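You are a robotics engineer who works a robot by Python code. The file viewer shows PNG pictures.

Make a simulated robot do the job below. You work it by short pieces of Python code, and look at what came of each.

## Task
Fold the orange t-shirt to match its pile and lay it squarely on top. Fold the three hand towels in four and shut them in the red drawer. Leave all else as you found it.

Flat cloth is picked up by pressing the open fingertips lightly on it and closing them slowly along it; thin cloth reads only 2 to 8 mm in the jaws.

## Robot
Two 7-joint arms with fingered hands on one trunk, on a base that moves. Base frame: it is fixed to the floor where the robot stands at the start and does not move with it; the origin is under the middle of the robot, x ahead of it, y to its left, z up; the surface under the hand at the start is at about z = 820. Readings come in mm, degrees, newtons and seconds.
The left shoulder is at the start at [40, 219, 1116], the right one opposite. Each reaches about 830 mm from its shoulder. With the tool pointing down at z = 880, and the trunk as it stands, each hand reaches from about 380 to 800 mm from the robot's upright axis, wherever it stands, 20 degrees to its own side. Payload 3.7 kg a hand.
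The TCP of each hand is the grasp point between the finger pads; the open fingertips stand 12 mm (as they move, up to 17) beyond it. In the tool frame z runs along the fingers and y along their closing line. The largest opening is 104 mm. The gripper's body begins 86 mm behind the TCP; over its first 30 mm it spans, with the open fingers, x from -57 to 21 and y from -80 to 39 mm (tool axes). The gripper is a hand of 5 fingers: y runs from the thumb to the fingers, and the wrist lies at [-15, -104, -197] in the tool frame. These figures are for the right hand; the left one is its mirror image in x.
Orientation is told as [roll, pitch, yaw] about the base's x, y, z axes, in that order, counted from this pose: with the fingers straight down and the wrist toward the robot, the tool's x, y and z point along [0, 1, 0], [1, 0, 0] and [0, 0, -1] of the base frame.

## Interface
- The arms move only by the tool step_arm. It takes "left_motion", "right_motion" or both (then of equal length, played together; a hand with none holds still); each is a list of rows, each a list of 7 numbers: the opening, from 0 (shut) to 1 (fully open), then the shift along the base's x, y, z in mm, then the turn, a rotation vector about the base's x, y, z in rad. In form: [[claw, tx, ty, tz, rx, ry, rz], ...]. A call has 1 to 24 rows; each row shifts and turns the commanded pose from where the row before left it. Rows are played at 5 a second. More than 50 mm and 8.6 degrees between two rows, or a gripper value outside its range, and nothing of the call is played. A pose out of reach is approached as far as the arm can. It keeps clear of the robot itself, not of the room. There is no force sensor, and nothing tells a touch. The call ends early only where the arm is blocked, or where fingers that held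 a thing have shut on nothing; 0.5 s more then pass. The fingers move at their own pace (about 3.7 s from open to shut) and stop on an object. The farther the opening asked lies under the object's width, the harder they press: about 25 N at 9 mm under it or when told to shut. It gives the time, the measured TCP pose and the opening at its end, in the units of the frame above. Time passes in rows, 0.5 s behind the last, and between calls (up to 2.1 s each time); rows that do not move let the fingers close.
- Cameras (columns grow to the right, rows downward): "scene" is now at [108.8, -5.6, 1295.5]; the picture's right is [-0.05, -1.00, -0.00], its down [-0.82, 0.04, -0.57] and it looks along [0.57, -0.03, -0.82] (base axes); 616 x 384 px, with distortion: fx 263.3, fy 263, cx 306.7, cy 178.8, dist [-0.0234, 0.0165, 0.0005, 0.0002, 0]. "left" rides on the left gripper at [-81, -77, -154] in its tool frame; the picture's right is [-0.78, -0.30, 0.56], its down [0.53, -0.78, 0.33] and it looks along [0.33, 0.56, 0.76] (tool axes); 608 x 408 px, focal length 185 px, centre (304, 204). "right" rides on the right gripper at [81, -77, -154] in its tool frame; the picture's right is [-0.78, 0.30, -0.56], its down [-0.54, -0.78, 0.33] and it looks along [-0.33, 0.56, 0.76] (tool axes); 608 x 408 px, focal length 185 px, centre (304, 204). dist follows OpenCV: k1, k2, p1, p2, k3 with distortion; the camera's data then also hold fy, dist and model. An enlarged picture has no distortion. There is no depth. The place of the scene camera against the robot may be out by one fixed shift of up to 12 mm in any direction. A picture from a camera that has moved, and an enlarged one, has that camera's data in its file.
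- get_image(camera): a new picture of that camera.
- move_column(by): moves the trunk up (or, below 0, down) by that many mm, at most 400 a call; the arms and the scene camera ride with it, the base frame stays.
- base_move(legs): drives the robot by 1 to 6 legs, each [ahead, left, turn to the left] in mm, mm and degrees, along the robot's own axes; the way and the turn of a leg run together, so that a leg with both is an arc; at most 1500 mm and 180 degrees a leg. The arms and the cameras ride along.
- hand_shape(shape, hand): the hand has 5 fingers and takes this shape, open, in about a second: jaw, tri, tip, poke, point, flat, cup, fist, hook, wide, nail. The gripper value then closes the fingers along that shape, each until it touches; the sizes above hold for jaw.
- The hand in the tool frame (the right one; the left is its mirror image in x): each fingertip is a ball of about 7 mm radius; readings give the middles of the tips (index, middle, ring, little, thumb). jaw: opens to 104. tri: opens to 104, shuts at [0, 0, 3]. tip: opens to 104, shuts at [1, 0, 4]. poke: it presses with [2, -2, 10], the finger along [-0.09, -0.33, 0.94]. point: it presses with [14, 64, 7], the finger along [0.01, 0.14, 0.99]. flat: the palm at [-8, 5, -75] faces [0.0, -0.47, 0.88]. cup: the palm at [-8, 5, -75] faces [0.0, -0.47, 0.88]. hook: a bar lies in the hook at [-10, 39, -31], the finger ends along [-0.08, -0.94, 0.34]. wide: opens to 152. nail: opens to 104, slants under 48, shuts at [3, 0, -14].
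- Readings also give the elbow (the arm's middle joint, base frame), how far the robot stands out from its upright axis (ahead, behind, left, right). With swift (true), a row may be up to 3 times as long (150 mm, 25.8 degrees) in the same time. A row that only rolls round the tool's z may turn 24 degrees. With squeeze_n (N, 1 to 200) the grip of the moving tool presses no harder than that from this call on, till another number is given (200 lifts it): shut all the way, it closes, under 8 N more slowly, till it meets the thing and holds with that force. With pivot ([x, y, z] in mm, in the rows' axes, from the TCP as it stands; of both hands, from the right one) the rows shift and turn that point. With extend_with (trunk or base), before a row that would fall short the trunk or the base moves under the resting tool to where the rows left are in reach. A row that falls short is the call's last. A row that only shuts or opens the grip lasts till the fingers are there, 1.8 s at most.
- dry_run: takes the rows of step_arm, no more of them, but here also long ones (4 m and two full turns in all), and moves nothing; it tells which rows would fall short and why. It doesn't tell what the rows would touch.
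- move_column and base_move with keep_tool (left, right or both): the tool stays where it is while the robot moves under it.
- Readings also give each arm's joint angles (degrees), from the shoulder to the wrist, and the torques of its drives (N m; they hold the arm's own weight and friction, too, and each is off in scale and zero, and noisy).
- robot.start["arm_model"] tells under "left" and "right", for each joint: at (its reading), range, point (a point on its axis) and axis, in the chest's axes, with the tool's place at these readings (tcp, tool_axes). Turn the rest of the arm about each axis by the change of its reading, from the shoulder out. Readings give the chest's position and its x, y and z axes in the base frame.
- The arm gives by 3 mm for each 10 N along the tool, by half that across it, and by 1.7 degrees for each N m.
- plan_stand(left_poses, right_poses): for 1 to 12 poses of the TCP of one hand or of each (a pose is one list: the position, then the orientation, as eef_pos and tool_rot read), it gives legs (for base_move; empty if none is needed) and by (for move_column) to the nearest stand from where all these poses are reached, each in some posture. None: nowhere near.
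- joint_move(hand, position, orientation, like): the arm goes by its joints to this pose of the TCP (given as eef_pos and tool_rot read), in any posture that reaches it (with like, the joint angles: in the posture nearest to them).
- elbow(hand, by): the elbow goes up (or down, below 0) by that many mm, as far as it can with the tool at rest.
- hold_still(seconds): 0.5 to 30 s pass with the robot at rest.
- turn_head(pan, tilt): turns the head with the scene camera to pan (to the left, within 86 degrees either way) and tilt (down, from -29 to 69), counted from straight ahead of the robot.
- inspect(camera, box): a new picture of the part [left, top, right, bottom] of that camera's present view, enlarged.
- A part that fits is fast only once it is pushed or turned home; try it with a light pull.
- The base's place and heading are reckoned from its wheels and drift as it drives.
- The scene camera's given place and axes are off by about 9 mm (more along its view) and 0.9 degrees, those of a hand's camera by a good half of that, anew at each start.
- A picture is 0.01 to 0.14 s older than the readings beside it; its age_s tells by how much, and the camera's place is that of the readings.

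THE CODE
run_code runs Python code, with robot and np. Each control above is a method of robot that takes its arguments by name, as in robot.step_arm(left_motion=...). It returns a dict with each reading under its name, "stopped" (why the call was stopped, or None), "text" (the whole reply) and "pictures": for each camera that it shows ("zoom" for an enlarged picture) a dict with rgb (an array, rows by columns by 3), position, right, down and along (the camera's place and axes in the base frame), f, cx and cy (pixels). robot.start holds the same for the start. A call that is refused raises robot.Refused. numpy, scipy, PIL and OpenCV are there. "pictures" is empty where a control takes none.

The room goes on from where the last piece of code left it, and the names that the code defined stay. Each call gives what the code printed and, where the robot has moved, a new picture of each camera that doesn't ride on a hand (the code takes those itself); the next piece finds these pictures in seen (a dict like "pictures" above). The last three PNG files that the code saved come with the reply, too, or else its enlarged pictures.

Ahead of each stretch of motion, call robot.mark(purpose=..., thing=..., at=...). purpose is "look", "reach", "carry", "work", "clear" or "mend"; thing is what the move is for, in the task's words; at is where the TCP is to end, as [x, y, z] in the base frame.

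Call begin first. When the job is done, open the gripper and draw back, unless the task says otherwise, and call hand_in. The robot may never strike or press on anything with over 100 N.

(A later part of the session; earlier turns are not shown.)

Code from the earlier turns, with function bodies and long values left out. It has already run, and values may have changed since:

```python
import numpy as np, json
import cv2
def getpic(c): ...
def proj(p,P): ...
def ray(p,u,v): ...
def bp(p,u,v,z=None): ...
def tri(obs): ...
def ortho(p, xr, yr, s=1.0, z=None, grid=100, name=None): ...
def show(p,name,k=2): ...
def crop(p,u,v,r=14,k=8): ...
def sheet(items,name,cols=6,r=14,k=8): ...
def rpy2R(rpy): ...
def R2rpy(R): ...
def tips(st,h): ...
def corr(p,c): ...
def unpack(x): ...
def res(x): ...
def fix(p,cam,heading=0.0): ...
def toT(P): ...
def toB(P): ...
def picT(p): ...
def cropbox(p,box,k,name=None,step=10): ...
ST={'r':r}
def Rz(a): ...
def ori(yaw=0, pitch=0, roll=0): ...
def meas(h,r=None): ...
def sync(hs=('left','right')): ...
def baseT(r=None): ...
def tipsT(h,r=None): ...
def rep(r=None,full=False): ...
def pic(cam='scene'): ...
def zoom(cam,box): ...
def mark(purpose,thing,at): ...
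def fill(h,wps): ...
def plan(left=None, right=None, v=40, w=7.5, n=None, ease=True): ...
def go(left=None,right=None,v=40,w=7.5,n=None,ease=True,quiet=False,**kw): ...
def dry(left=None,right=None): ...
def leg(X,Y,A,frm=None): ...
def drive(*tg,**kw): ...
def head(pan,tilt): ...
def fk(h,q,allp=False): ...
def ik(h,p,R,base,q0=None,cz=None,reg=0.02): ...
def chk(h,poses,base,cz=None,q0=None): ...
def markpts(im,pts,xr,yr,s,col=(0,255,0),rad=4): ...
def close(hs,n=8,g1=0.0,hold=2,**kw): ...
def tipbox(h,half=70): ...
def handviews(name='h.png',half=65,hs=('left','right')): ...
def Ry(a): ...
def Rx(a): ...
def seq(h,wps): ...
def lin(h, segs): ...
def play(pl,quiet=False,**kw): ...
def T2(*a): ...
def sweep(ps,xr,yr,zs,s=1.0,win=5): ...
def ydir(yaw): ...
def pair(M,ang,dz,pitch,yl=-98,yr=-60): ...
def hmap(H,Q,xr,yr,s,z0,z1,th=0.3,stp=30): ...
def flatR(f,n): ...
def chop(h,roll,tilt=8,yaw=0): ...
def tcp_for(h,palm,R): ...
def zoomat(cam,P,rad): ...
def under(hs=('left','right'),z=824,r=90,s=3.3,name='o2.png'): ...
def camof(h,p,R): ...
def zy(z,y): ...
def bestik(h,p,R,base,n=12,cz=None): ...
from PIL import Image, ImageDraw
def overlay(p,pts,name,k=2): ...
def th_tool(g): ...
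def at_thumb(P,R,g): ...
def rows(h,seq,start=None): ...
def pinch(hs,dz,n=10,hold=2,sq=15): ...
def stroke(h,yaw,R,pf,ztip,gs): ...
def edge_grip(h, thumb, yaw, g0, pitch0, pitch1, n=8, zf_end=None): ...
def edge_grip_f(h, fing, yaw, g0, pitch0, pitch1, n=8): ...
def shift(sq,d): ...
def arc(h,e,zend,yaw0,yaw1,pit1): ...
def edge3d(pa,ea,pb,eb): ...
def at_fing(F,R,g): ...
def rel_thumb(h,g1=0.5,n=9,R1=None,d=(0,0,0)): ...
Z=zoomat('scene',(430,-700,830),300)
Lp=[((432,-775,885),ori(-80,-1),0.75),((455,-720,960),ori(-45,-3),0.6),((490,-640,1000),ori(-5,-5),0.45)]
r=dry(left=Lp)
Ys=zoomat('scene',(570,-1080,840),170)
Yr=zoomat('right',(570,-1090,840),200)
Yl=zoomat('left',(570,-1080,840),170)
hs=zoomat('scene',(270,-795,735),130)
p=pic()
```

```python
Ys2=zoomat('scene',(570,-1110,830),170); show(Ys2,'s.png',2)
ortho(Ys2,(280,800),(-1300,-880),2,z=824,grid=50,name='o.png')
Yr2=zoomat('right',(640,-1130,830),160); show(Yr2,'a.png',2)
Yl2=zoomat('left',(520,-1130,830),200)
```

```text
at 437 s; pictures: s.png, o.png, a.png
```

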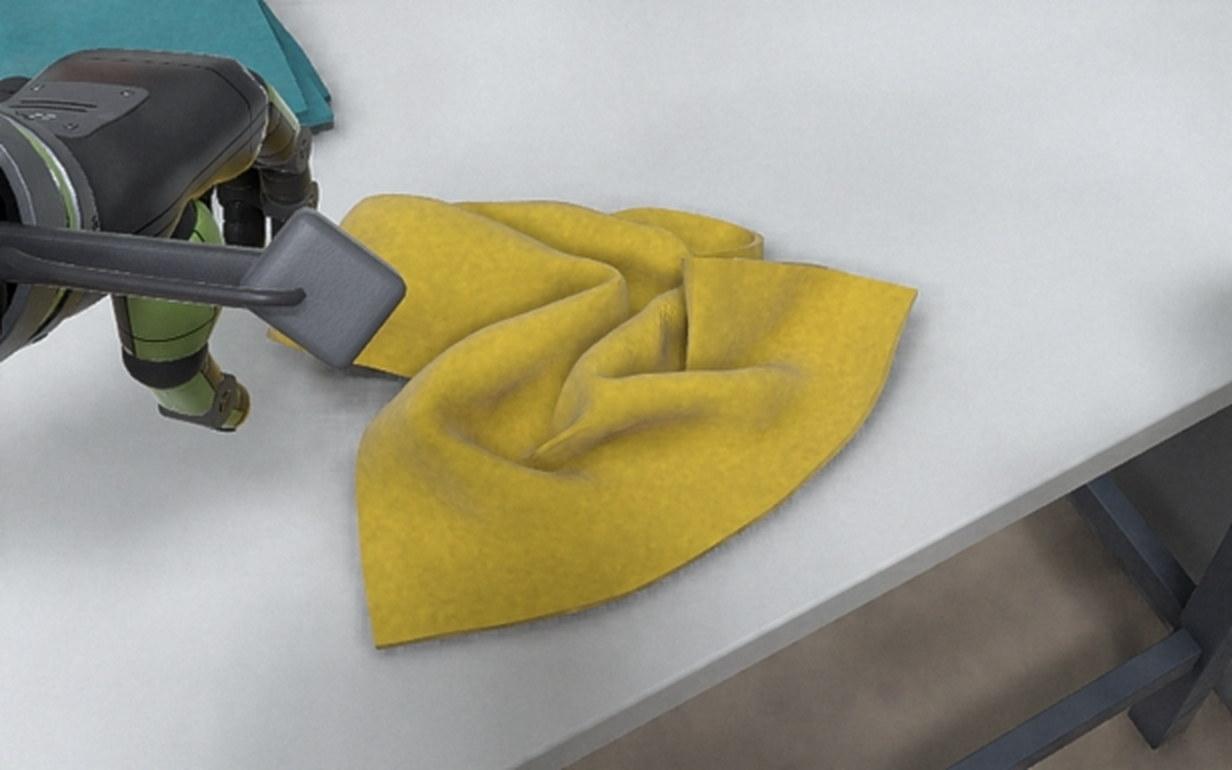

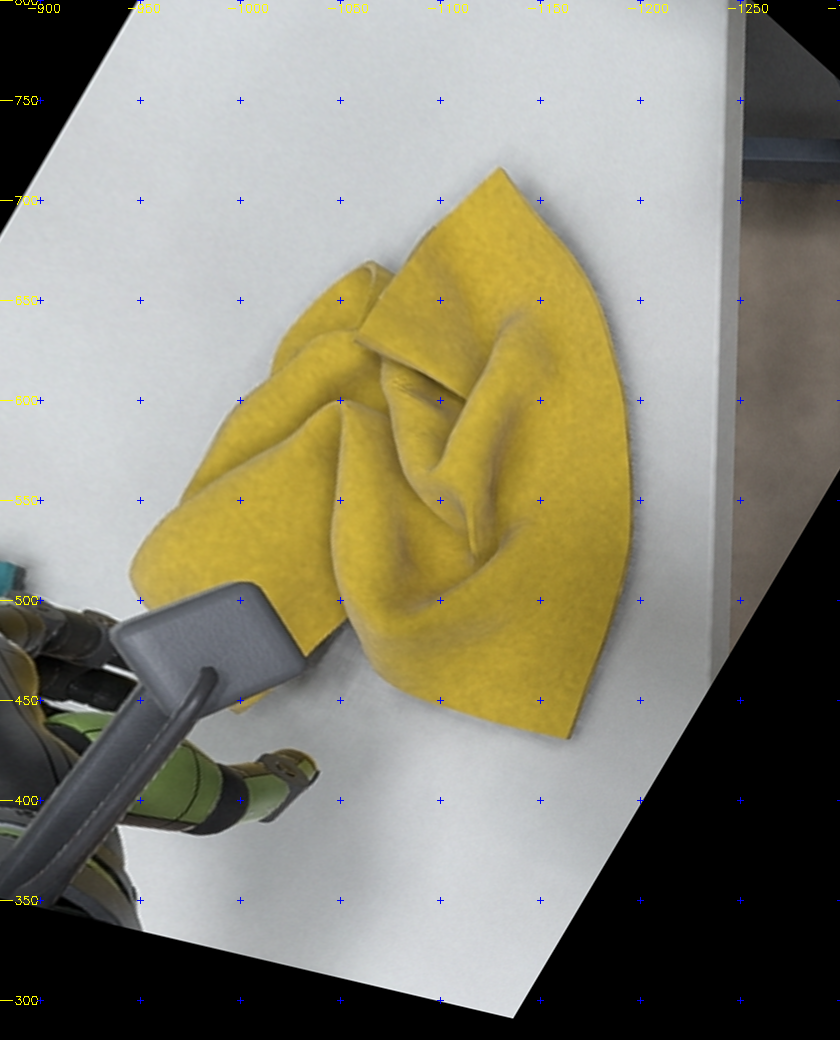

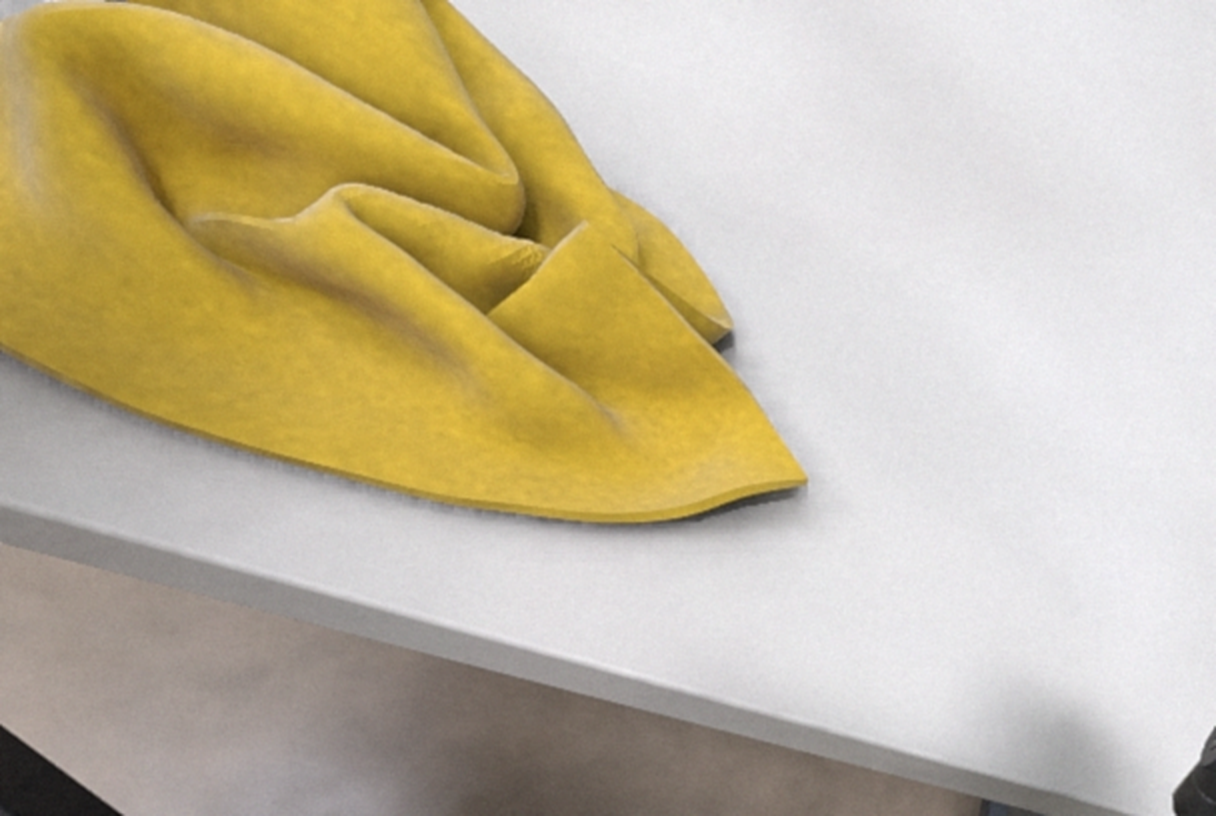

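```python
stl,cll=edge_grip('left',(456,-1183,829),69,0.45,-4,-10,n=9)
str_,clr=edge_grip('right',(700,-1157,827),128,0.42,-6,-10,n=9)
L=[(stl[0]+[0,0,110],ori(64,-5),0.45),(stl[0]+[0,0,50],stl[1],0.45)]
Rr=[(str_[0]+[35,-60,125],ori(105,-4),0.43),(str_[0]+[0,0,55],str_[1],0.42)]
r=dry(left=L+[stl,cll[-1]],right=Rr+[str_,clr[-1]])
if r['text'].startswith('every row'):
    mark('reach','yellow hand towel',stl[0])
    go(left=L,right=Rr,v=36)
    under(z=824,r=90)
    handviews(half=90)
```

```text
every row is in reach
left fingertips at the last pose, as now bent (base frame): [[791.0, -921.0, 842.0], [774.0, -919.0, 842.0], [758.0, -919.0, 846.0], [742.0, -918.0, 858.0], [780.0, -981.0, 832.0]]
right fingertips at the last pose, as now bent (base frame): [[937.0, -865.0, 840.0], [946.0, -851.0, 840.0], [955.0, -837.0, 844.0], [964.0, -826.0, 856.0], [990.0, -896.0, 830.0]]
t 439.8 stopped: None base [  375.56 -1533.29    59.3 ] chest z 1228.1
  left T [  467.2 -1154.4   884.5] rpy [ 0.1 -4.2 68.8] err [ 0.  -0.4 -0.2] w 46.7 tipz [883.3 882.9 887.3 898.6 878.5] elb [  158. -1110.  1081.]
  right T [  680.  -1133.1   888.3] rpy [  0.2  -6.1 127.8] err [-1.9  0.8 -0.3] w 44.2 tipz [887.7 887.2 891.8 903.2 882.7] elb [  811. -1512.  1033.]
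at 440 s; pictures: scene, o2.png, h.png
```

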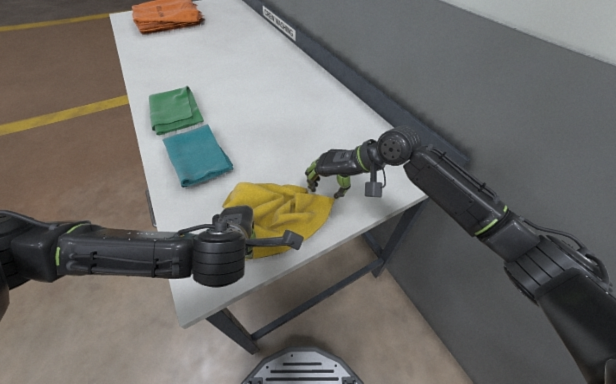

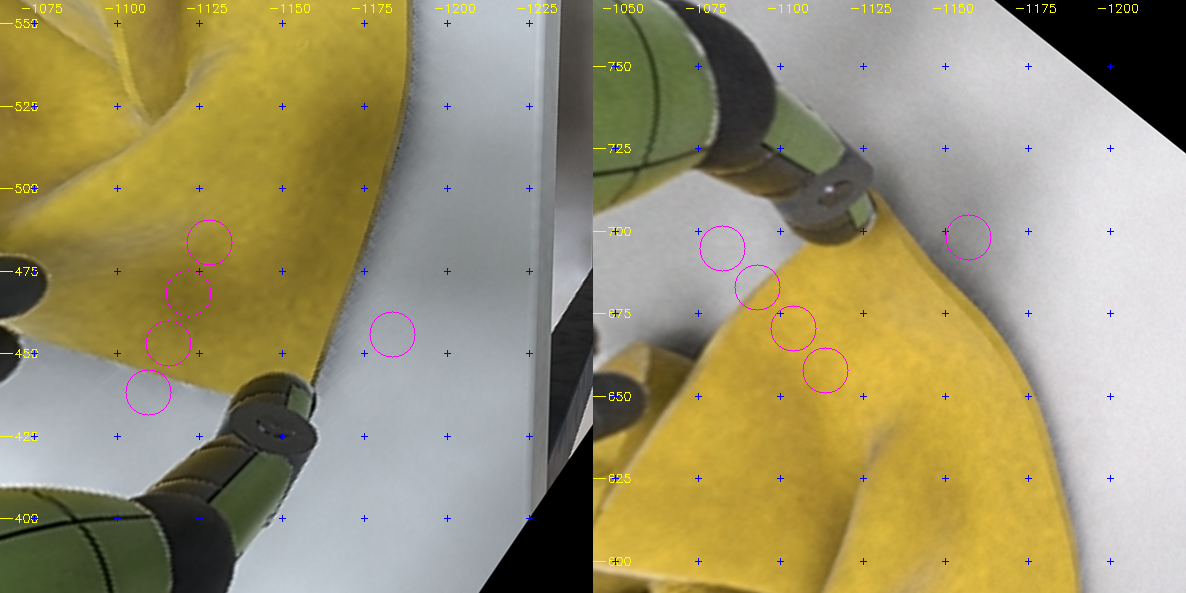

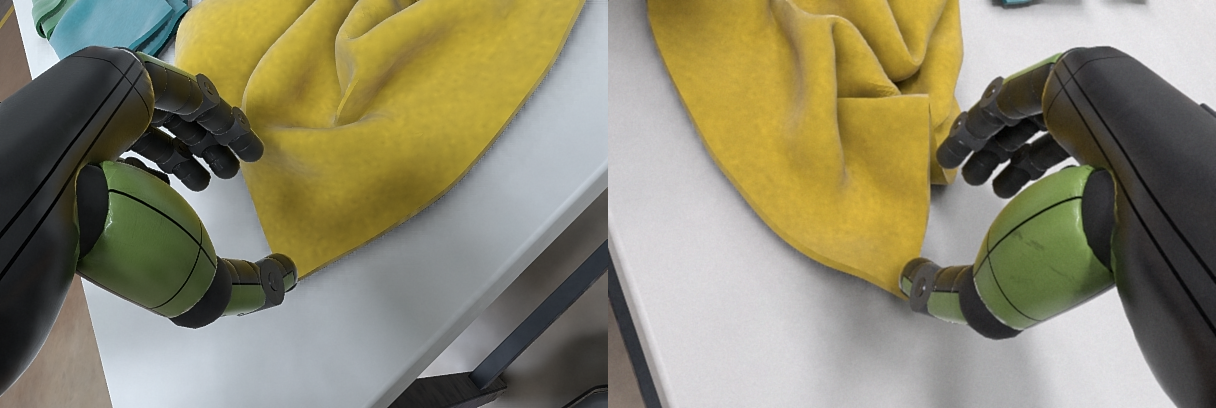

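```python
stl,cll=edge_grip('left',(458,-1176,827.5),70,0.45,-3.5,-10,n=9)
str_,clr=edge_grip('right',(696,-1155,825.5),129,0.42,-5,-10,n=9)
mark('reach','yellow hand towel',stl[0])
play({'left':lin('left',[(stl[0]+[0,0,20],stl[1],0.45,2),(stl[0]+[0,0,6],None,None,1),(stl[0],None,None,2)]),
      'right':lin('right',[(str_[0]+[0,0,22],str_[1],0.42,2),(str_[0]+[0,0,7],None,None,1),(str_[0],None,None,2)])})
handviews(half=55)
```

```text
t 441.3 stopped: None base [  375.56 -1533.29    59.3 ] chest z 1228.5
  left T [  469.5 -1147.3   835.6] rpy [ 0.  -3.6 70. ] err [ 0.9 -0.5  2.7] w 46.9 tipz [834.  833.3 838.  849.3 830.5] elb [  156. -1119.  1067.]
  right T [  675.5 -1131.3   833. ] rpy [ -0.1  -5.  128.9] err [-1.9  0.8  1.4] w 44.2 tipz [831.8 831.4 836.1 847.6 828. ] elb [  795. -1509.  1017.]
at 441 s; pictures: scene, h.png
```

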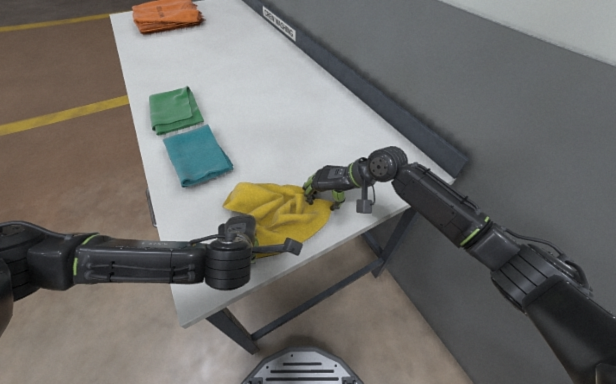

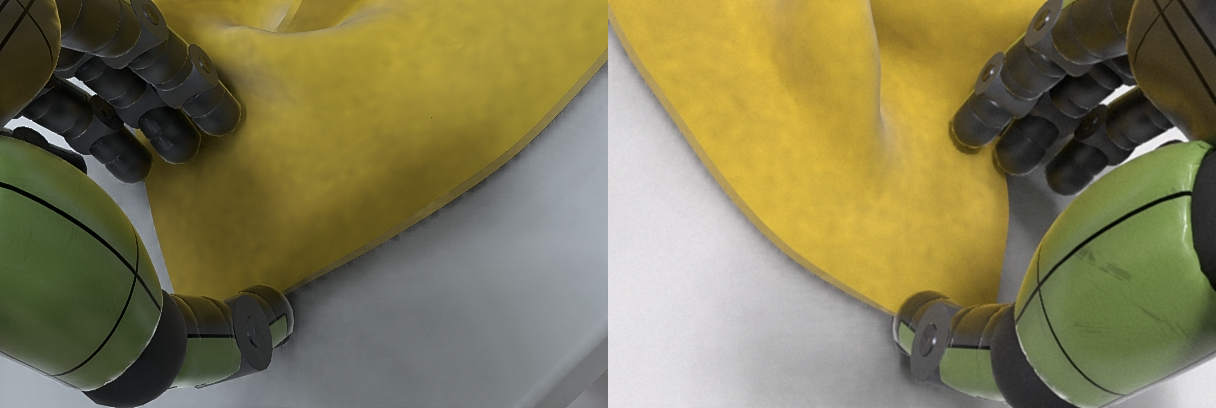

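```python
cl_=cll+[cll[-1]]*2; cr_=clr+[clr[-1]]*2
mark('reach','yellow hand towel',cl_[-1][0])
play({'left':cl_,'right':cr_},squeeze_n=15)
handviews(half=55)
Z=zoomat('scene',(590,-1120,830),170); show(Z,'s.png',2)
```

```text
t 444.0 stopped: None base [  375.56 -1533.29    59.3 ] chest z 1228.2
  left T [  475.2 -1129.    838.3] rpy [-0.1 -9.9 70.1] err [ 0.  -0.  -0.8] w 11.8 tipz [836.5 837.3 839.3 852.  837.1] elb [  156. -1121.  1064.]
  right T [  664.7 -1117.6   836.6] rpy [  0.2  -9.8 129. ] err [-1.8  1.  -0.5] w 10.8 tipz [834.6 835.6 838.3 850.  835.6] elb [  788. -1508.  1011.]
at 444 s; pictures: scene, h.png, s.png
```

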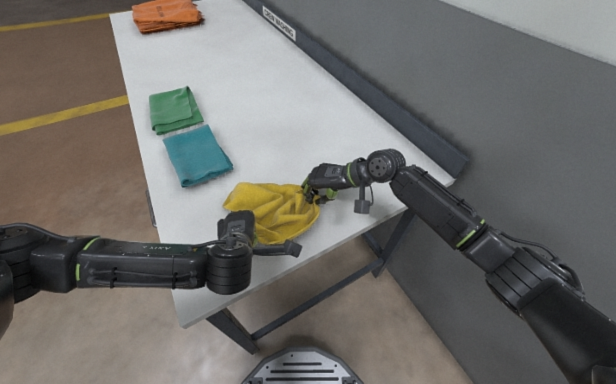

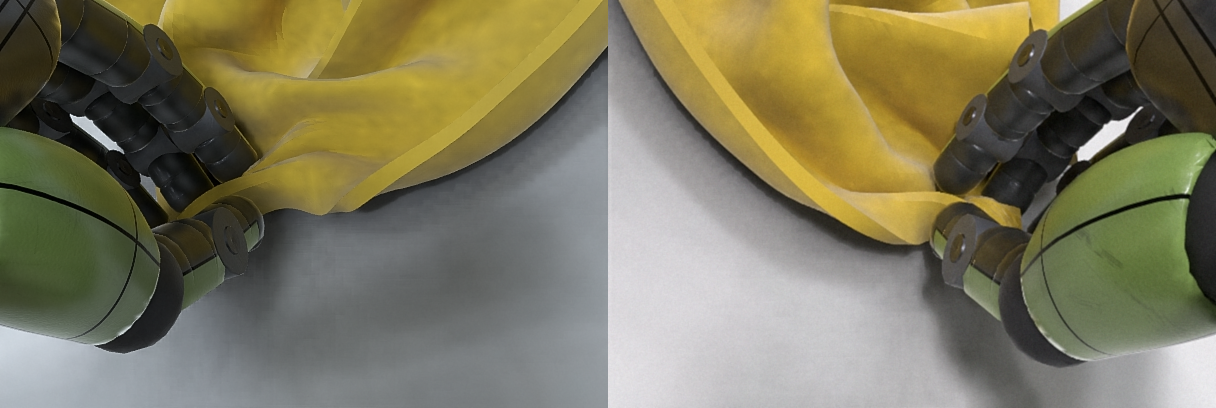

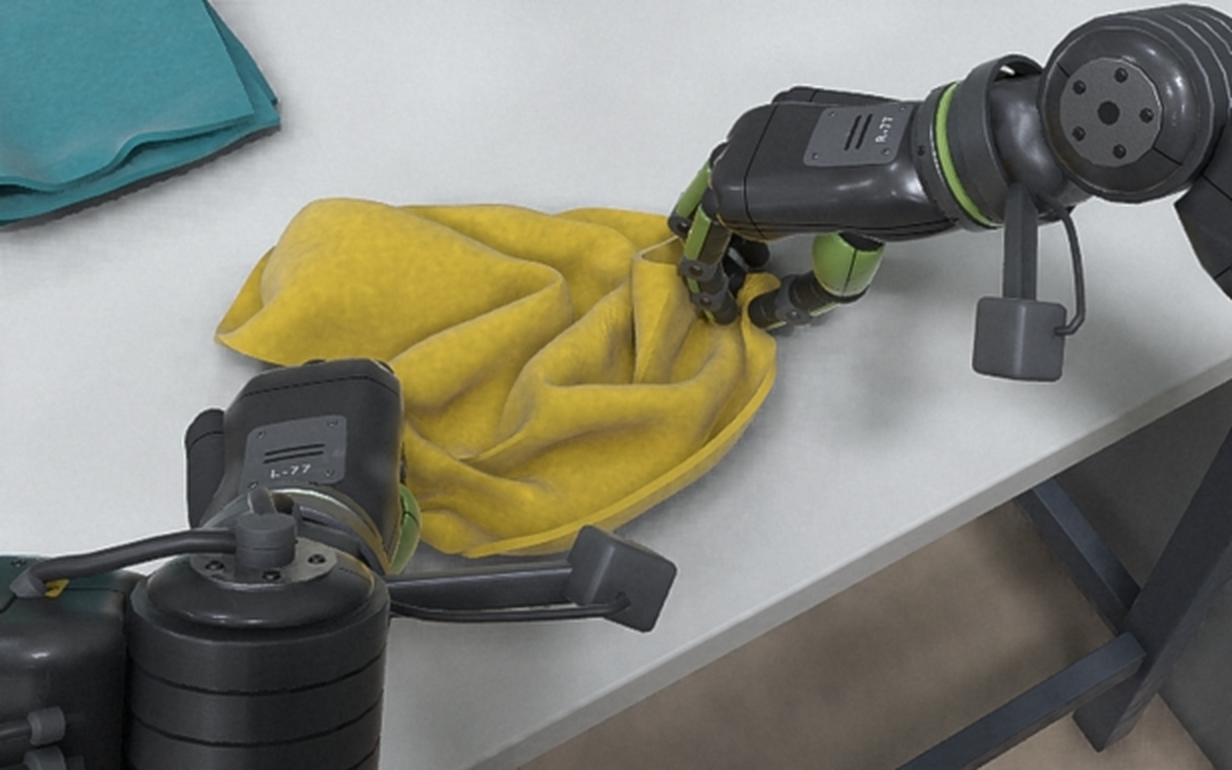

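```python
PHI=68; U=np.array([np.cos(np.radians(PHI)),np.sin(np.radians(PHI)),0]); LV=np.array([-U[1],U[0],0])
def pair(c,z,sp,pit,yl=None,yr=None,phi=None):
    phi=PHI if phi is None else phi; lv=np.array([-np.sin(np.radians(phi)),np.cos(np.radians(phi)),0])
    c=np.array([c[0],c[1],z],float)
    return (c+lv*sp/2,ori(PHI if yl is None else yl,pit),0),(c-lv*sp/2,ori(PHI if yr is None else yr,pit),0)
W=[pair((573,-1120),895,200,-12,70,118,90),pair((605,-1088),1040,222,-26,69,90,78),pair((655,-1025),1195,230,-42,68,72,70),pair((695,-975),1300,232,-52)]
L=[w[0] for w in W]; Rr=[w[1] for w in W]
r=dry(left=L,right=Rr)
if r['text'].startswith('every row'):
    mark('work','yellow hand towel',L[-1][0])
    go(left=L,right=Rr,v=32)
    p=pic(); show(p,'s.png',2)
    handviews(half=70)
```

```text
every row is in reach
left fingertips at the last pose, as now bent (base frame): [[839.0, -712.0, 1307.0], [820.0, -711.0, 1307.0], [805.0, -714.0, 1307.0], [788.0, -721.0, 1316.0], [832.0, -726.0, 1295.0]]
right fingertips at the last pose, as now bent (base frame): [[1056.0, -732.0, 1307.0], [1073.0, -733.0, 1308.0], [1088.0, -740.0, 1306.0], [1102.0, -750.0, 1315.0], [1060.0, -746.0, 1296.0]]
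t 448.2 stopped: None base [  375.56 -1533.29    59.3 ] chest z 1227.7
  left T [ 588.  -930.8 1299.6] rpy [ -0.5 -52.1  68.5] err [ 0.5  0.8 -0.4] w 4.6 tipz [1306.8 1305.7 1301.3 1310.8 1296.3] elb [  214. -1073.  1258.]
  right T [  801.3 -1017.1  1299.7] rpy [ -0.1 -51.9  67.9] err [-1.2  1.3 -0.3] w 6.5 tipz [1307.1 1307.8 1304.  1312.7 1297.4] elb [  793. -1404.  1113.]
at 449 s; pictures: scene, s.png, h.png
```

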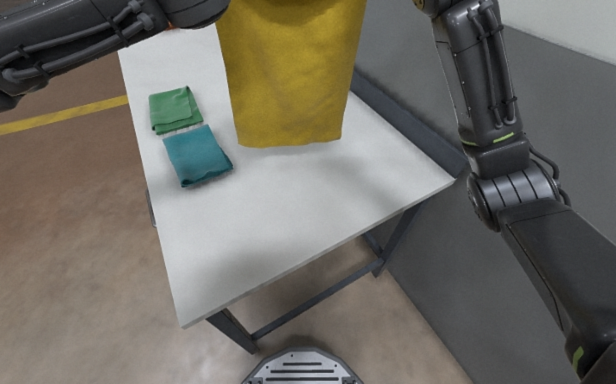

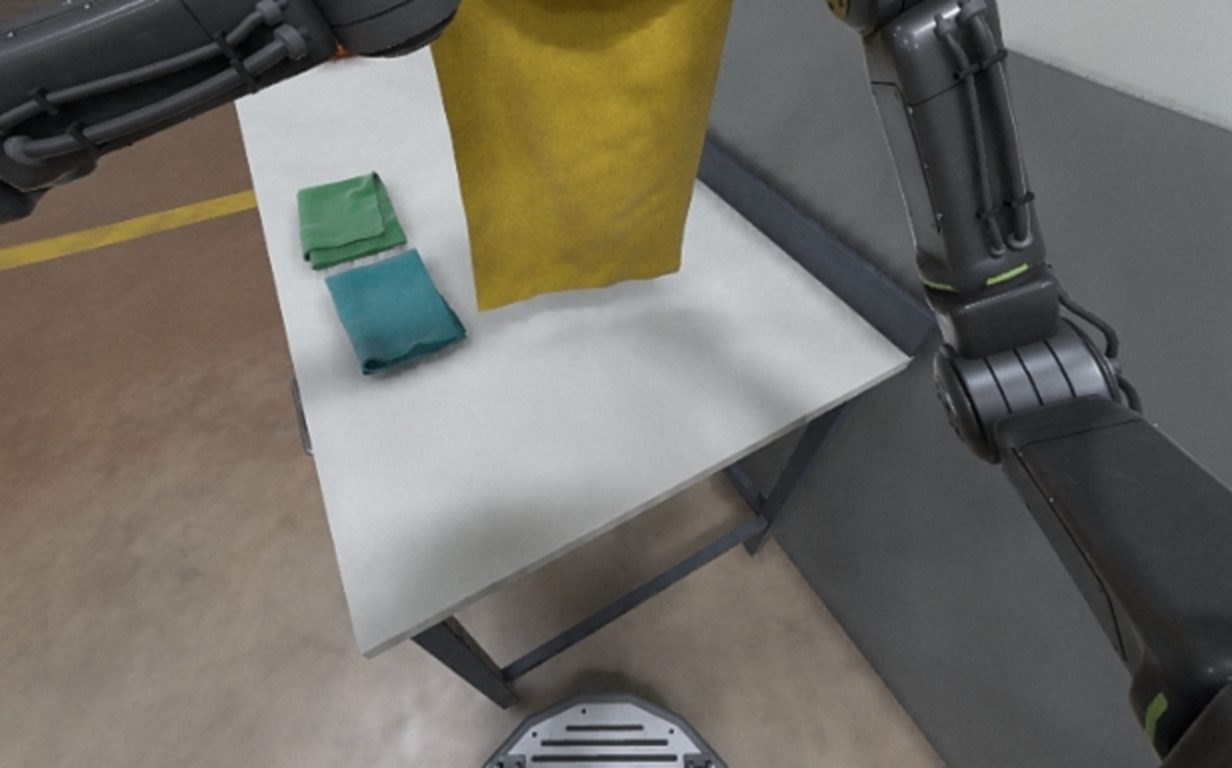

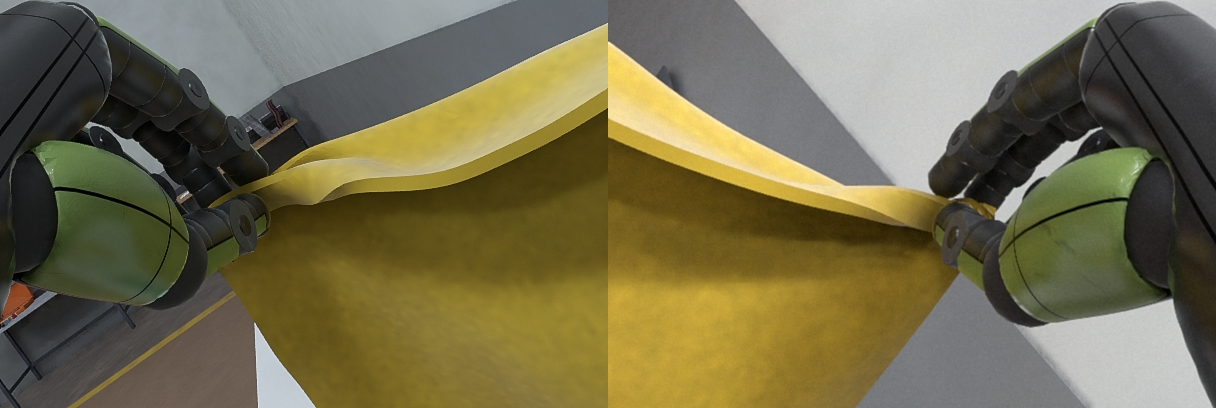

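```python
Zs=zoomat('scene',(700,-960,880),220); show(Zs,'s.png',2)
pl=pic('left'); pr=pic('right')
Image.fromarray(np.hstack([pl['rgb'],pr['rgb']])).save('h.png')
a=zoom('left',tipbox('left',28)); b=zoom('right',tipbox('right',28)); Image.fromarray(np.hstack([a['rgb'],b['rgb']])).save('a.png')
for uv in ((479,311),(680,270)):
    for z in (830,850,870,890): 
        q=bp(p,uv[0]/2,uv[1]/2,z); print(z,q.round(0),'u',((q-np.array([695,-975,0]))@U).round(0),'l',((q-np.array([695,-975,0]))@LV).round(0))
```

```text
830 [ 554. -849.  830.] u 64.0 l 178.0
850 [ 550. -870.  850.] u 43.0 l 174.0
870 [ 545. -890.  870.] u 22.0 l 170.0
890 [ 541. -911.  890.] u 2.0 l 167.0
830 [ 878. -928.  830.] u 112.0 l -151.0
850 [ 862. -946.  850.] u 90.0 l -144.0
870 [ 847. -963.  870.] u 68.0 l -136.0
890 [ 831. -981.  890.] u 45.0 l -129.0
at 452 s; pictures: s.png, h.png, a.png
```

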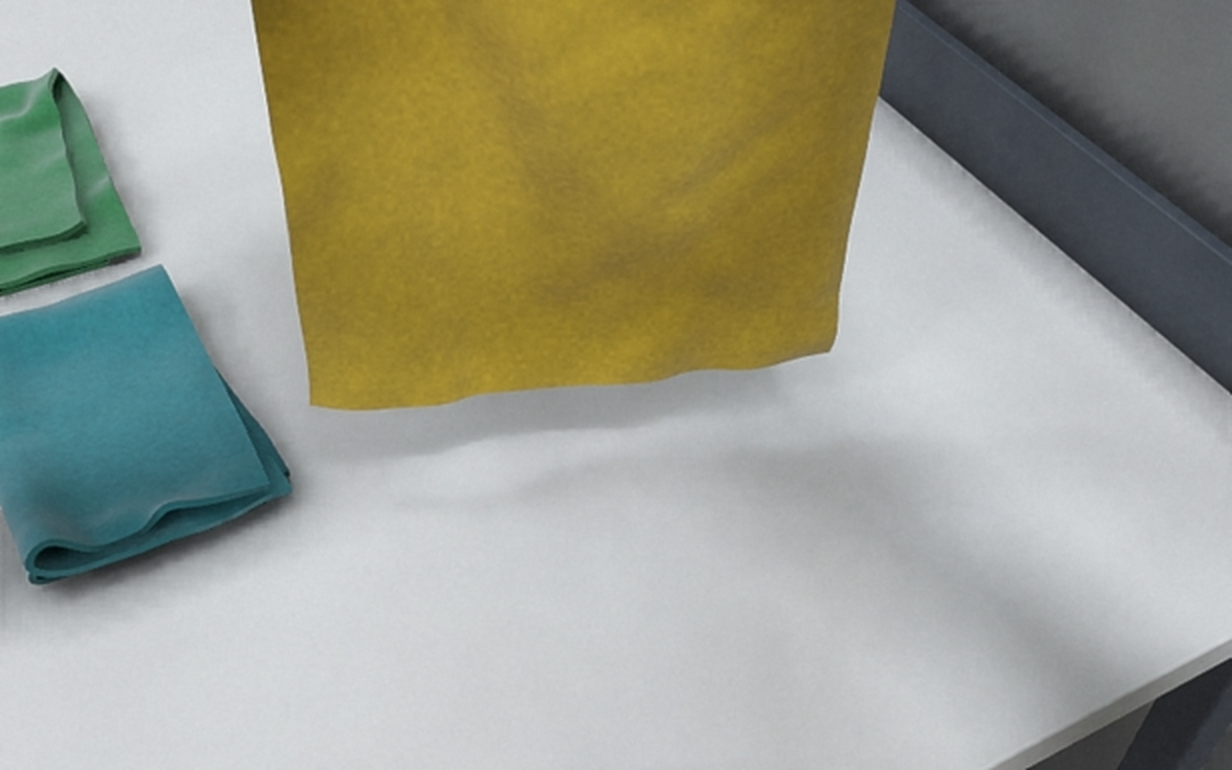

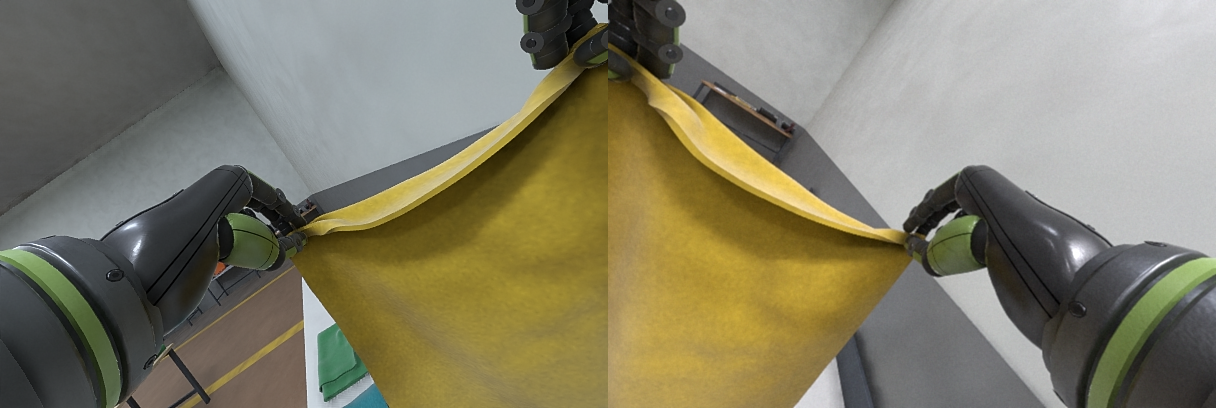

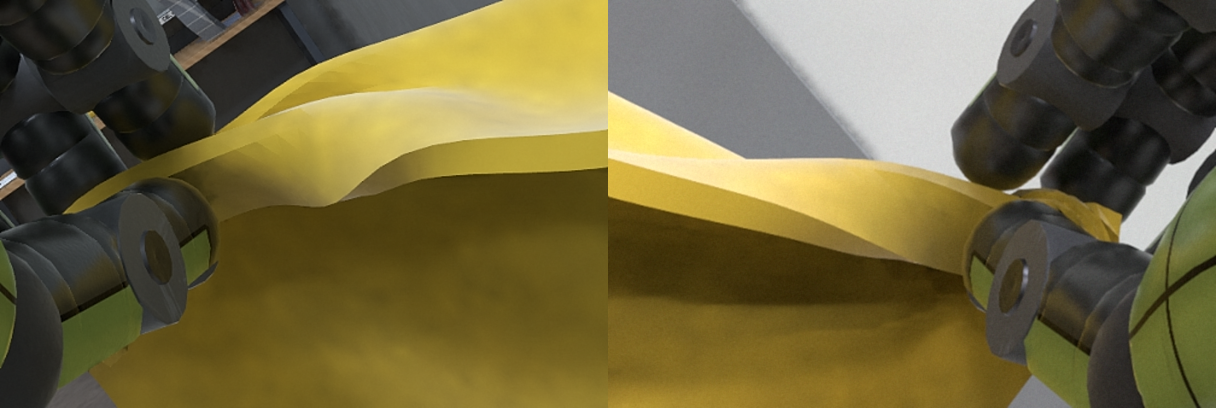

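```python
PHI=73; U=np.array([np.cos(np.radians(PHI)),np.sin(np.radians(PHI)),0]); LV=np.array([-U[1],U[0],0]); O=np.array([708,-958,0.])
def pu(u,z,pit,sp=230,l=0): return pair(O+U*u+LV*l,z,sp,pit)
W=[pu(0,1283,-52),pu(-18,1245,-50),pu(-70,1190,-45),pu(-140,1122,-37),pu(-208,1055,-28)]
L=[w[0] for w in W]; Rr=[w[1] for w in W]
W2=[pu(-165,1025,-20),pu(-95,990,-10),pu(-35,925,0),pu(5,855,10)]
r=dry(left=L+[w[0] for w in W2],right=Rr+[w[1] for w in W2])
if r['text'].startswith('every row'):
    mark('work','yellow hand towel',L[-1][0])
    go(left=L,right=Rr,v=24)
    p=pic(); show(p,'s.png',2)
    pl=pic('left'); pr=pic('right')
    Image.fromarray(np.hstack([pl['rgb'],pr['rgb']])).save('h.png')
```

```text
right hand would fall short: row 9 (row 9: the arm is stretched; short by 9.0 mm and 1.0 degrees; the last pose is in reach with the trunk moved by -50.0 mm; with extend_with the robot looks for a place from which the rows are in reach)
left fingertips at the last pose, as now bent (base frame): [[846.0, -695.0, 847.0], [829.0, -696.0, 847.0], [813.0, -703.0, 853.0], [797.0, -699.0, 865.0], [841.0, -711.0, 854.0]]
right fingertips at the last pose, as now bent (base frame): [[1063.0, -696.0, 849.0], [1079.0, -695.0, 847.0], [1095.0, -703.0, 854.0], [1111.0, -699.0, 865.0], [1070.0, -711.0, 855.0]]
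at 452 s; pictures: scene
```

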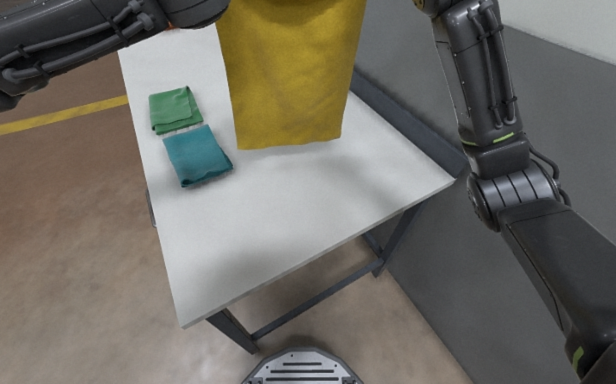

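```python
O=np.array([702,-960,0.])
W=[pu(0,1283,-52),pu(-18,1245,-50),pu(-70,1190,-45),pu(-140,1122,-37),pu(-208,1055,-28)]
L=[w[0] for w in W]; Rr=[w[1] for w in W]
W2=[pu(-165,1025,-20),pu(-95,990,-10),pu(-35,925,0),pu(5,850,2),pu(40,850,-8),pu(70,860,-16)]
r=dry(left=L+[w[0] for w in W2],right=Rr+[w[1] for w in W2])
if r['text'].startswith('every row'):
    mark('work','yellow hand towel',L[-1][0])
    go(left=L,right=Rr,v=24)
    p=pic(); show(p,'s.png',2)
    pl=pic('left'); pr=pic('right')
    Image.fromarray(np.hstack([pl['rgb'],pr['rgb']])).save('h.png')
```

```text
every row is in reach
left fingertips at the last pose, as now bent (base frame): [[841.0, -632.0, 858.0], [824.0, -633.0, 858.0], [808.0, -642.0, 860.0], [792.0, -643.0, 873.0], [836.0, -649.0, 857.0]]
right fingertips at the last pose, as now bent (base frame): [[1058.0, -633.0, 859.0], [1074.0, -631.0, 859.0], [1090.0, -641.0, 861.0], [1106.0, -643.0, 873.0], [1065.0, -649.0, 859.0]]
t 455.3 stopped: None base [  375.56 -1533.29    59.3 ] chest z 1229.6
  left T [  531.6 -1125.2  1054.7] rpy [  0.1 -28.2  72.8] err [ 0.4  0.1 -0.3] w 3.7 tipz [1055.8 1055.3 1056.3 1067.6 1052.1] elb [  279. -1081.  1255.]
  right T [  749.6 -1191.7  1055. ] rpy [  0.3 -28.1  72.8] err [-1.6  0.8  0. ] w 6.2 tipz [1057.4 1056.7 1057.1 1068.9 1052.6] elb [  806. -1590.  1006.]
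at 456 s; pictures: scene, s.png, h.png
```

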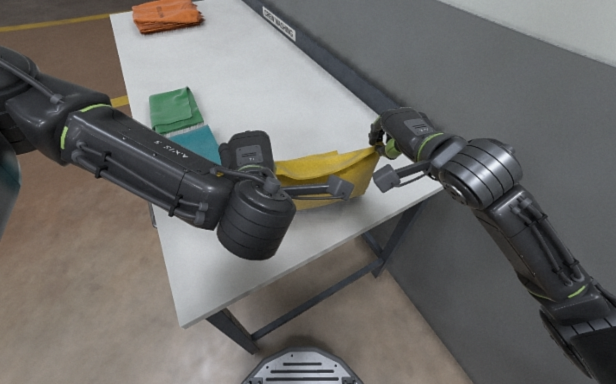

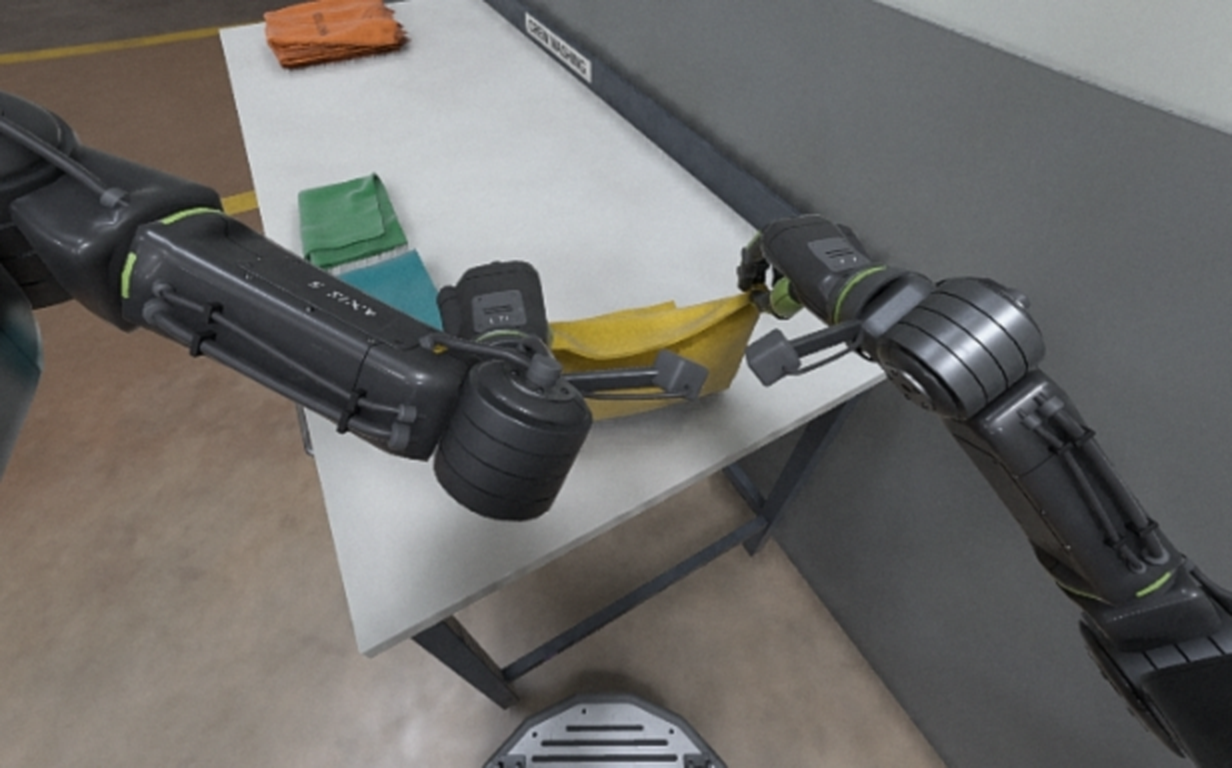

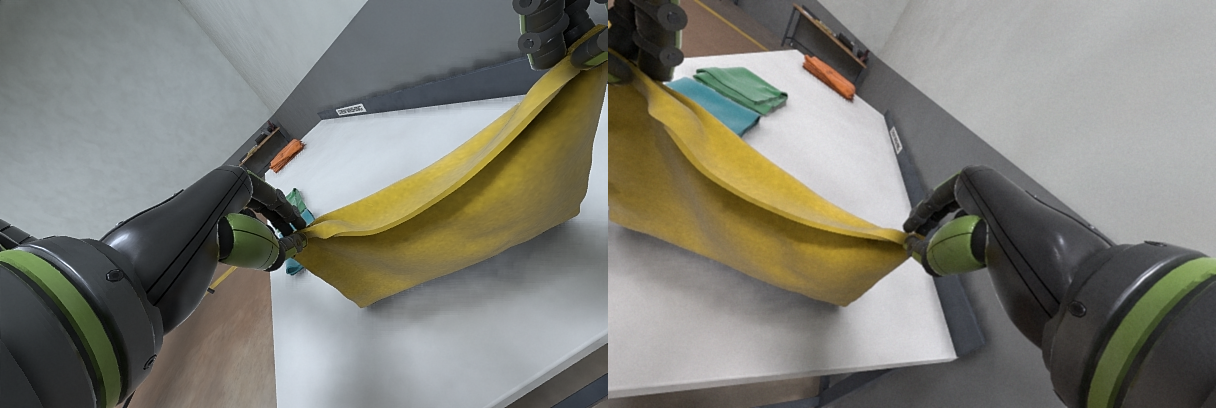

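```python
Zs=zoomat('scene',(720,-960,830),150); show(Zs,'s.png',2)
def ul(q): q=np.array(q,float); return np.round([(q-O)@U,(q-O)@LV,q[2]])
for uv in ((674,303),(556,324)): q=bp(p,uv[0]/2,uv[1]/2,824); print('far',q.round(0),ul(q))
for uv in ((360,307),(580,212)): q=bp(pl,*uv,835); print('bendL',q.round(0),ul(q))
for uv in ((845-608,306),(3,222)): q=bp(pr,*uv,835); print('bendR',q.round(0),ul(q))
```

```text
far [ 830. -981.  824.] [  17. -128.  824.]
far [ 647. -927.  824.] [ 15.  62. 824.]
bendL [  500. -1075.   835.] [-169.  160.  835.]
bendL [  802. -1159.   835.] [-161. -154.  835.]
bendR [  792. -1160.   835.] [-165. -144.  835.]
bendR [  501. -1081.   835.] [-175.  157.  835.]
at 456 s; pictures: s.png
```

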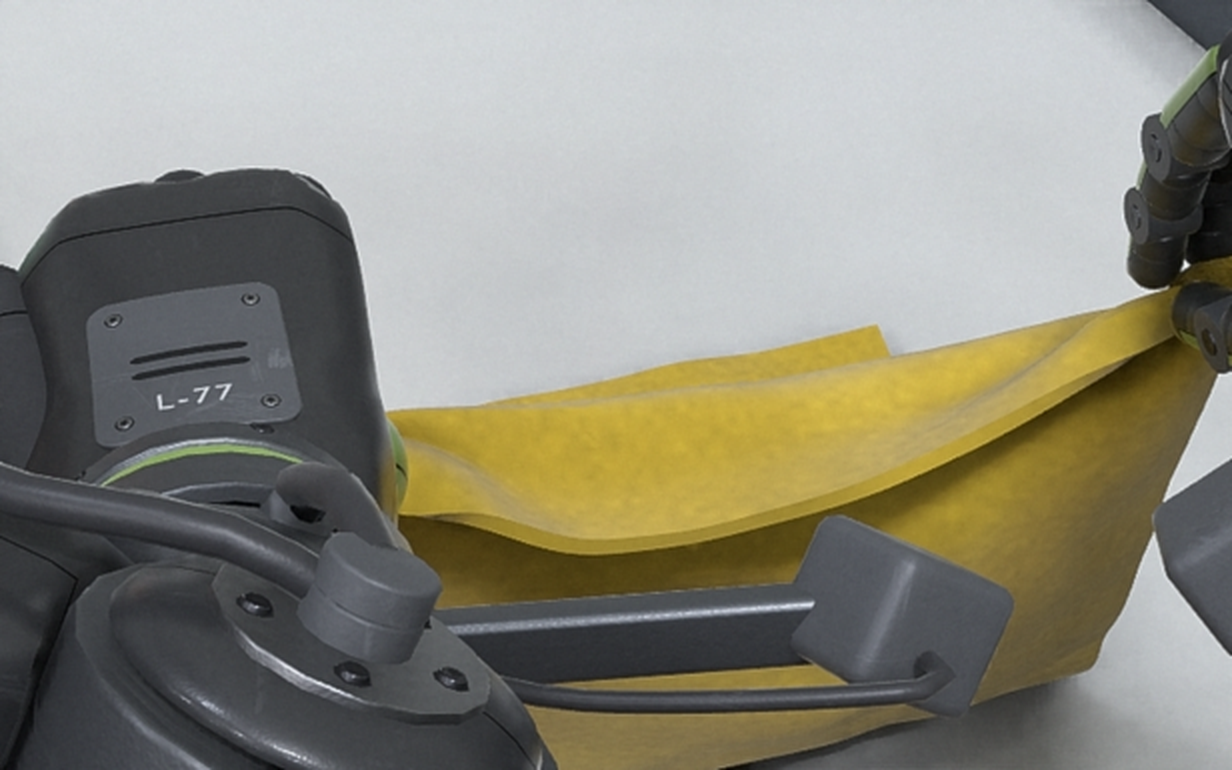

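```python
W=[pu(-228,1028,-26,232,2),pu(-200,1012,-20,234,6),pu(-120,982,-10,236,12),pu(-62,925,0,237,17),pu(-35,885,3,237,19)]
L=[w[0] for w in W]; Rr=[w[1] for w in W]
r=dry(left=L,right=Rr)
if r['text'].startswith('every row'):
    mark('work','yellow hand towel',pu(-12,850,3,237,20)[0][0])
    go(left=L,right=Rr,v=22)
    Zs=zoomat('scene',(670,-1030,840),200); show(Zs,'s.png',2)
    pl=pic('left'); pr=pic('right')
    handviews(half=130)
```

```text
every row is in reach
left fingertips at the last pose, as now bent (base frame): [[818.0, -739.0, 879.0], [801.0, -740.0, 879.0], [785.0, -747.0, 884.0], [769.0, -745.0, 896.0], [813.0, -756.0, 884.0]]
right fingertips at the last pose, as now bent (base frame): [[1042.0, -739.0, 880.0], [1058.0, -738.0, 879.0], [1074.0, -746.0, 884.0], [1090.0, -744.0, 896.0], [1049.0, -755.0, 884.0]]
t 458.9 stopped: None base [  375.56 -1533.29    59.3 ] chest z 1231.1
  left T [ 560.2 -952.7  884.6] rpy [ 0.3  3.  73. ] err [-0.1  0.6 -0.4] w 3.5 tipz [879.7 880.  884.  896.3 883. ] elb [  251. -1075.  1207.]
  right T [  784.2 -1021.3   884.6] rpy [ 0.2  3.2 72.9] err [-2.8  1.2 -0.4] w 3.8 tipz [880.2 878.4 884.9 896.5 882.8] elb [  748. -1409.  1052.]
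at 459 s; pictures: scene, s.png, h.png
```

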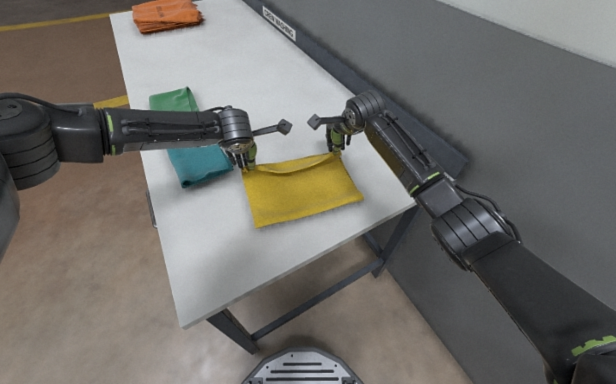

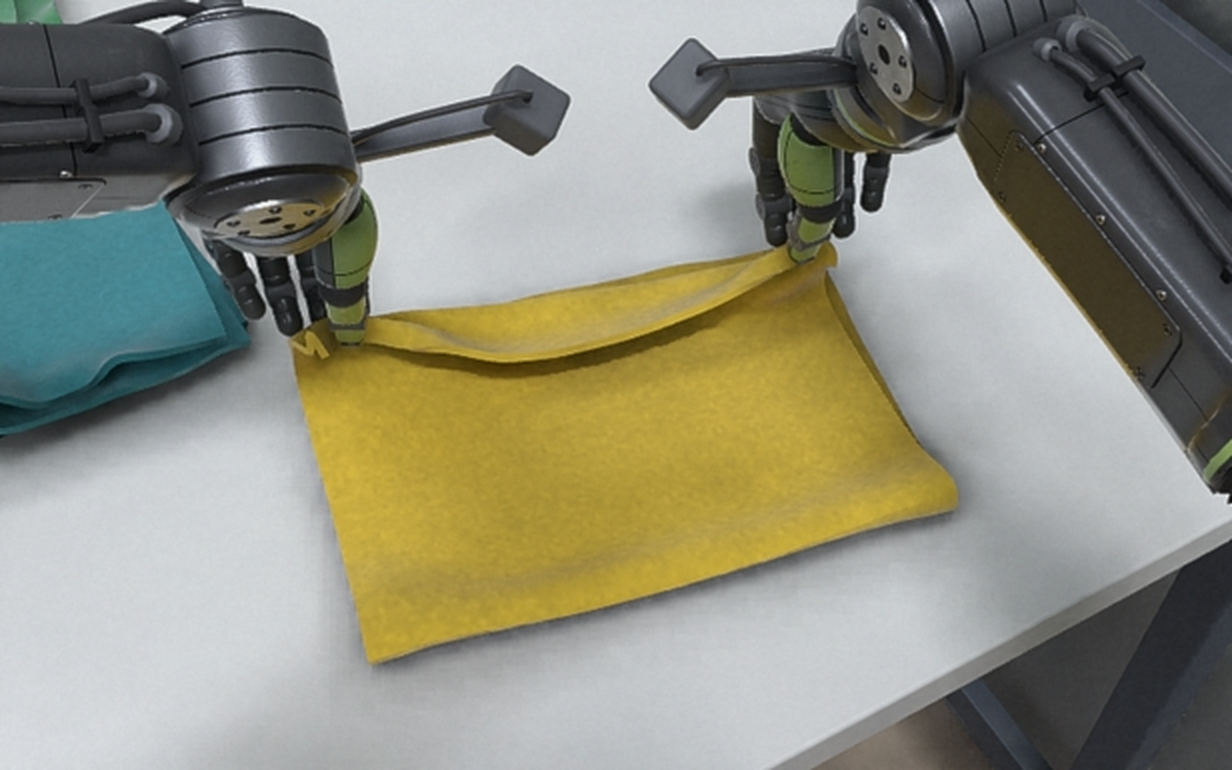

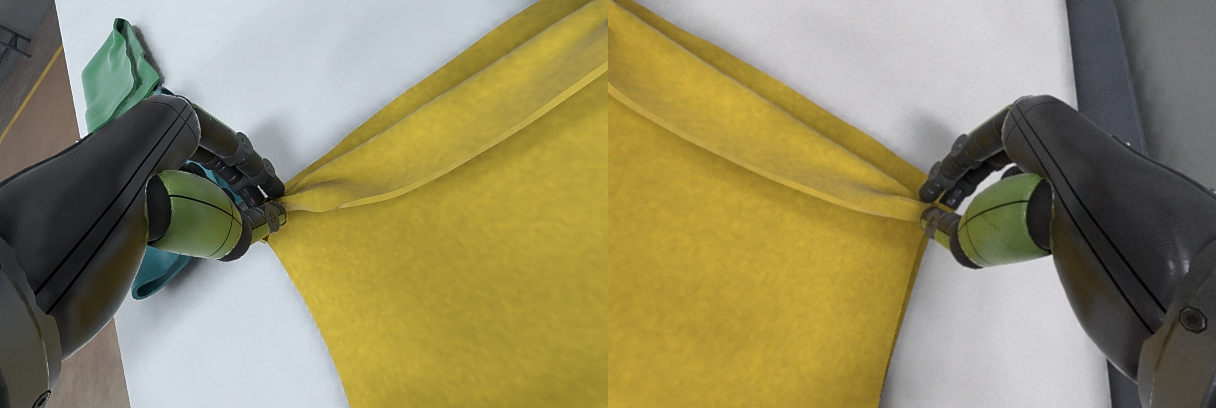

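```python
def orthoU(p,ur,lr,s,z,name=None,grid=25):
    H=int((ur[1]-ur[0])*s);W_=int((lr[1]-lr[0])*s)
    uu=ur[1]-np.arange(H)/s; ll=lr[1]-np.arange(W_)/s
    UU,LL=np.meshgrid(uu,ll,indexing='ij'); P=O+UU[...,None]*U+LL[...,None]*LV; P[...,2]=z
    uv,zz=proj(p,P); uv[zz<20]=-1000
    im=cv2.remap(p['rgb'],uv[...,0].astype(np.float32),uv[...,1].astype(np.float32),cv2.INTER_CUBIC).copy()
    for x in range(int(np.ceil(ur[0]/grid))*grid,int(ur[1])+1,grid):
        r_=int((ur[1]-x)*s); cv2.putText(im,str(x),(2,r_+4),cv2.FONT_HERSHEY_SIMPLEX,0.4,(255,0,0),1)
        for y in range(int(np.ceil(lr[0]/grid))*grid,int(lr[1])+1,grid): cv2.drawMarker(im,(int((lr[1]-y)*s),r_),(0,0,255),cv2.MARKER_CROSS,7,1)
    for y in range(int(np.ceil(lr[0]/grid))*grid,int(lr[1])+1,grid): cv2.putText(im,str(y),(int((lr[1]-y)*s)-14,12),cv2.FONT_HERSHEY_SIMPLEX,0.4,(255,0,0),1)
    if name: Image.fromarray(im).save(name)
    return im
orthoU(Zs,(-240,90),(-200,220),2.8,826,'o.png')
a=orthoU(pl,(-140,80),(-170,220),2.8,824); b=orthoU(pr,(-140,80),(-170,220),2.8,824); Image.fromarray(np.vstack([a,b])).save('o2.png')
a=zoom('left',tipbox('left',32)); b=zoom('right',tipbox('right',32)); Image.fromarray(np.hstack([a['rgb'],b['rgb']])).save('a.png')
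```

```text
at 459 s; pictures: o.png, o2.png, a.png
```

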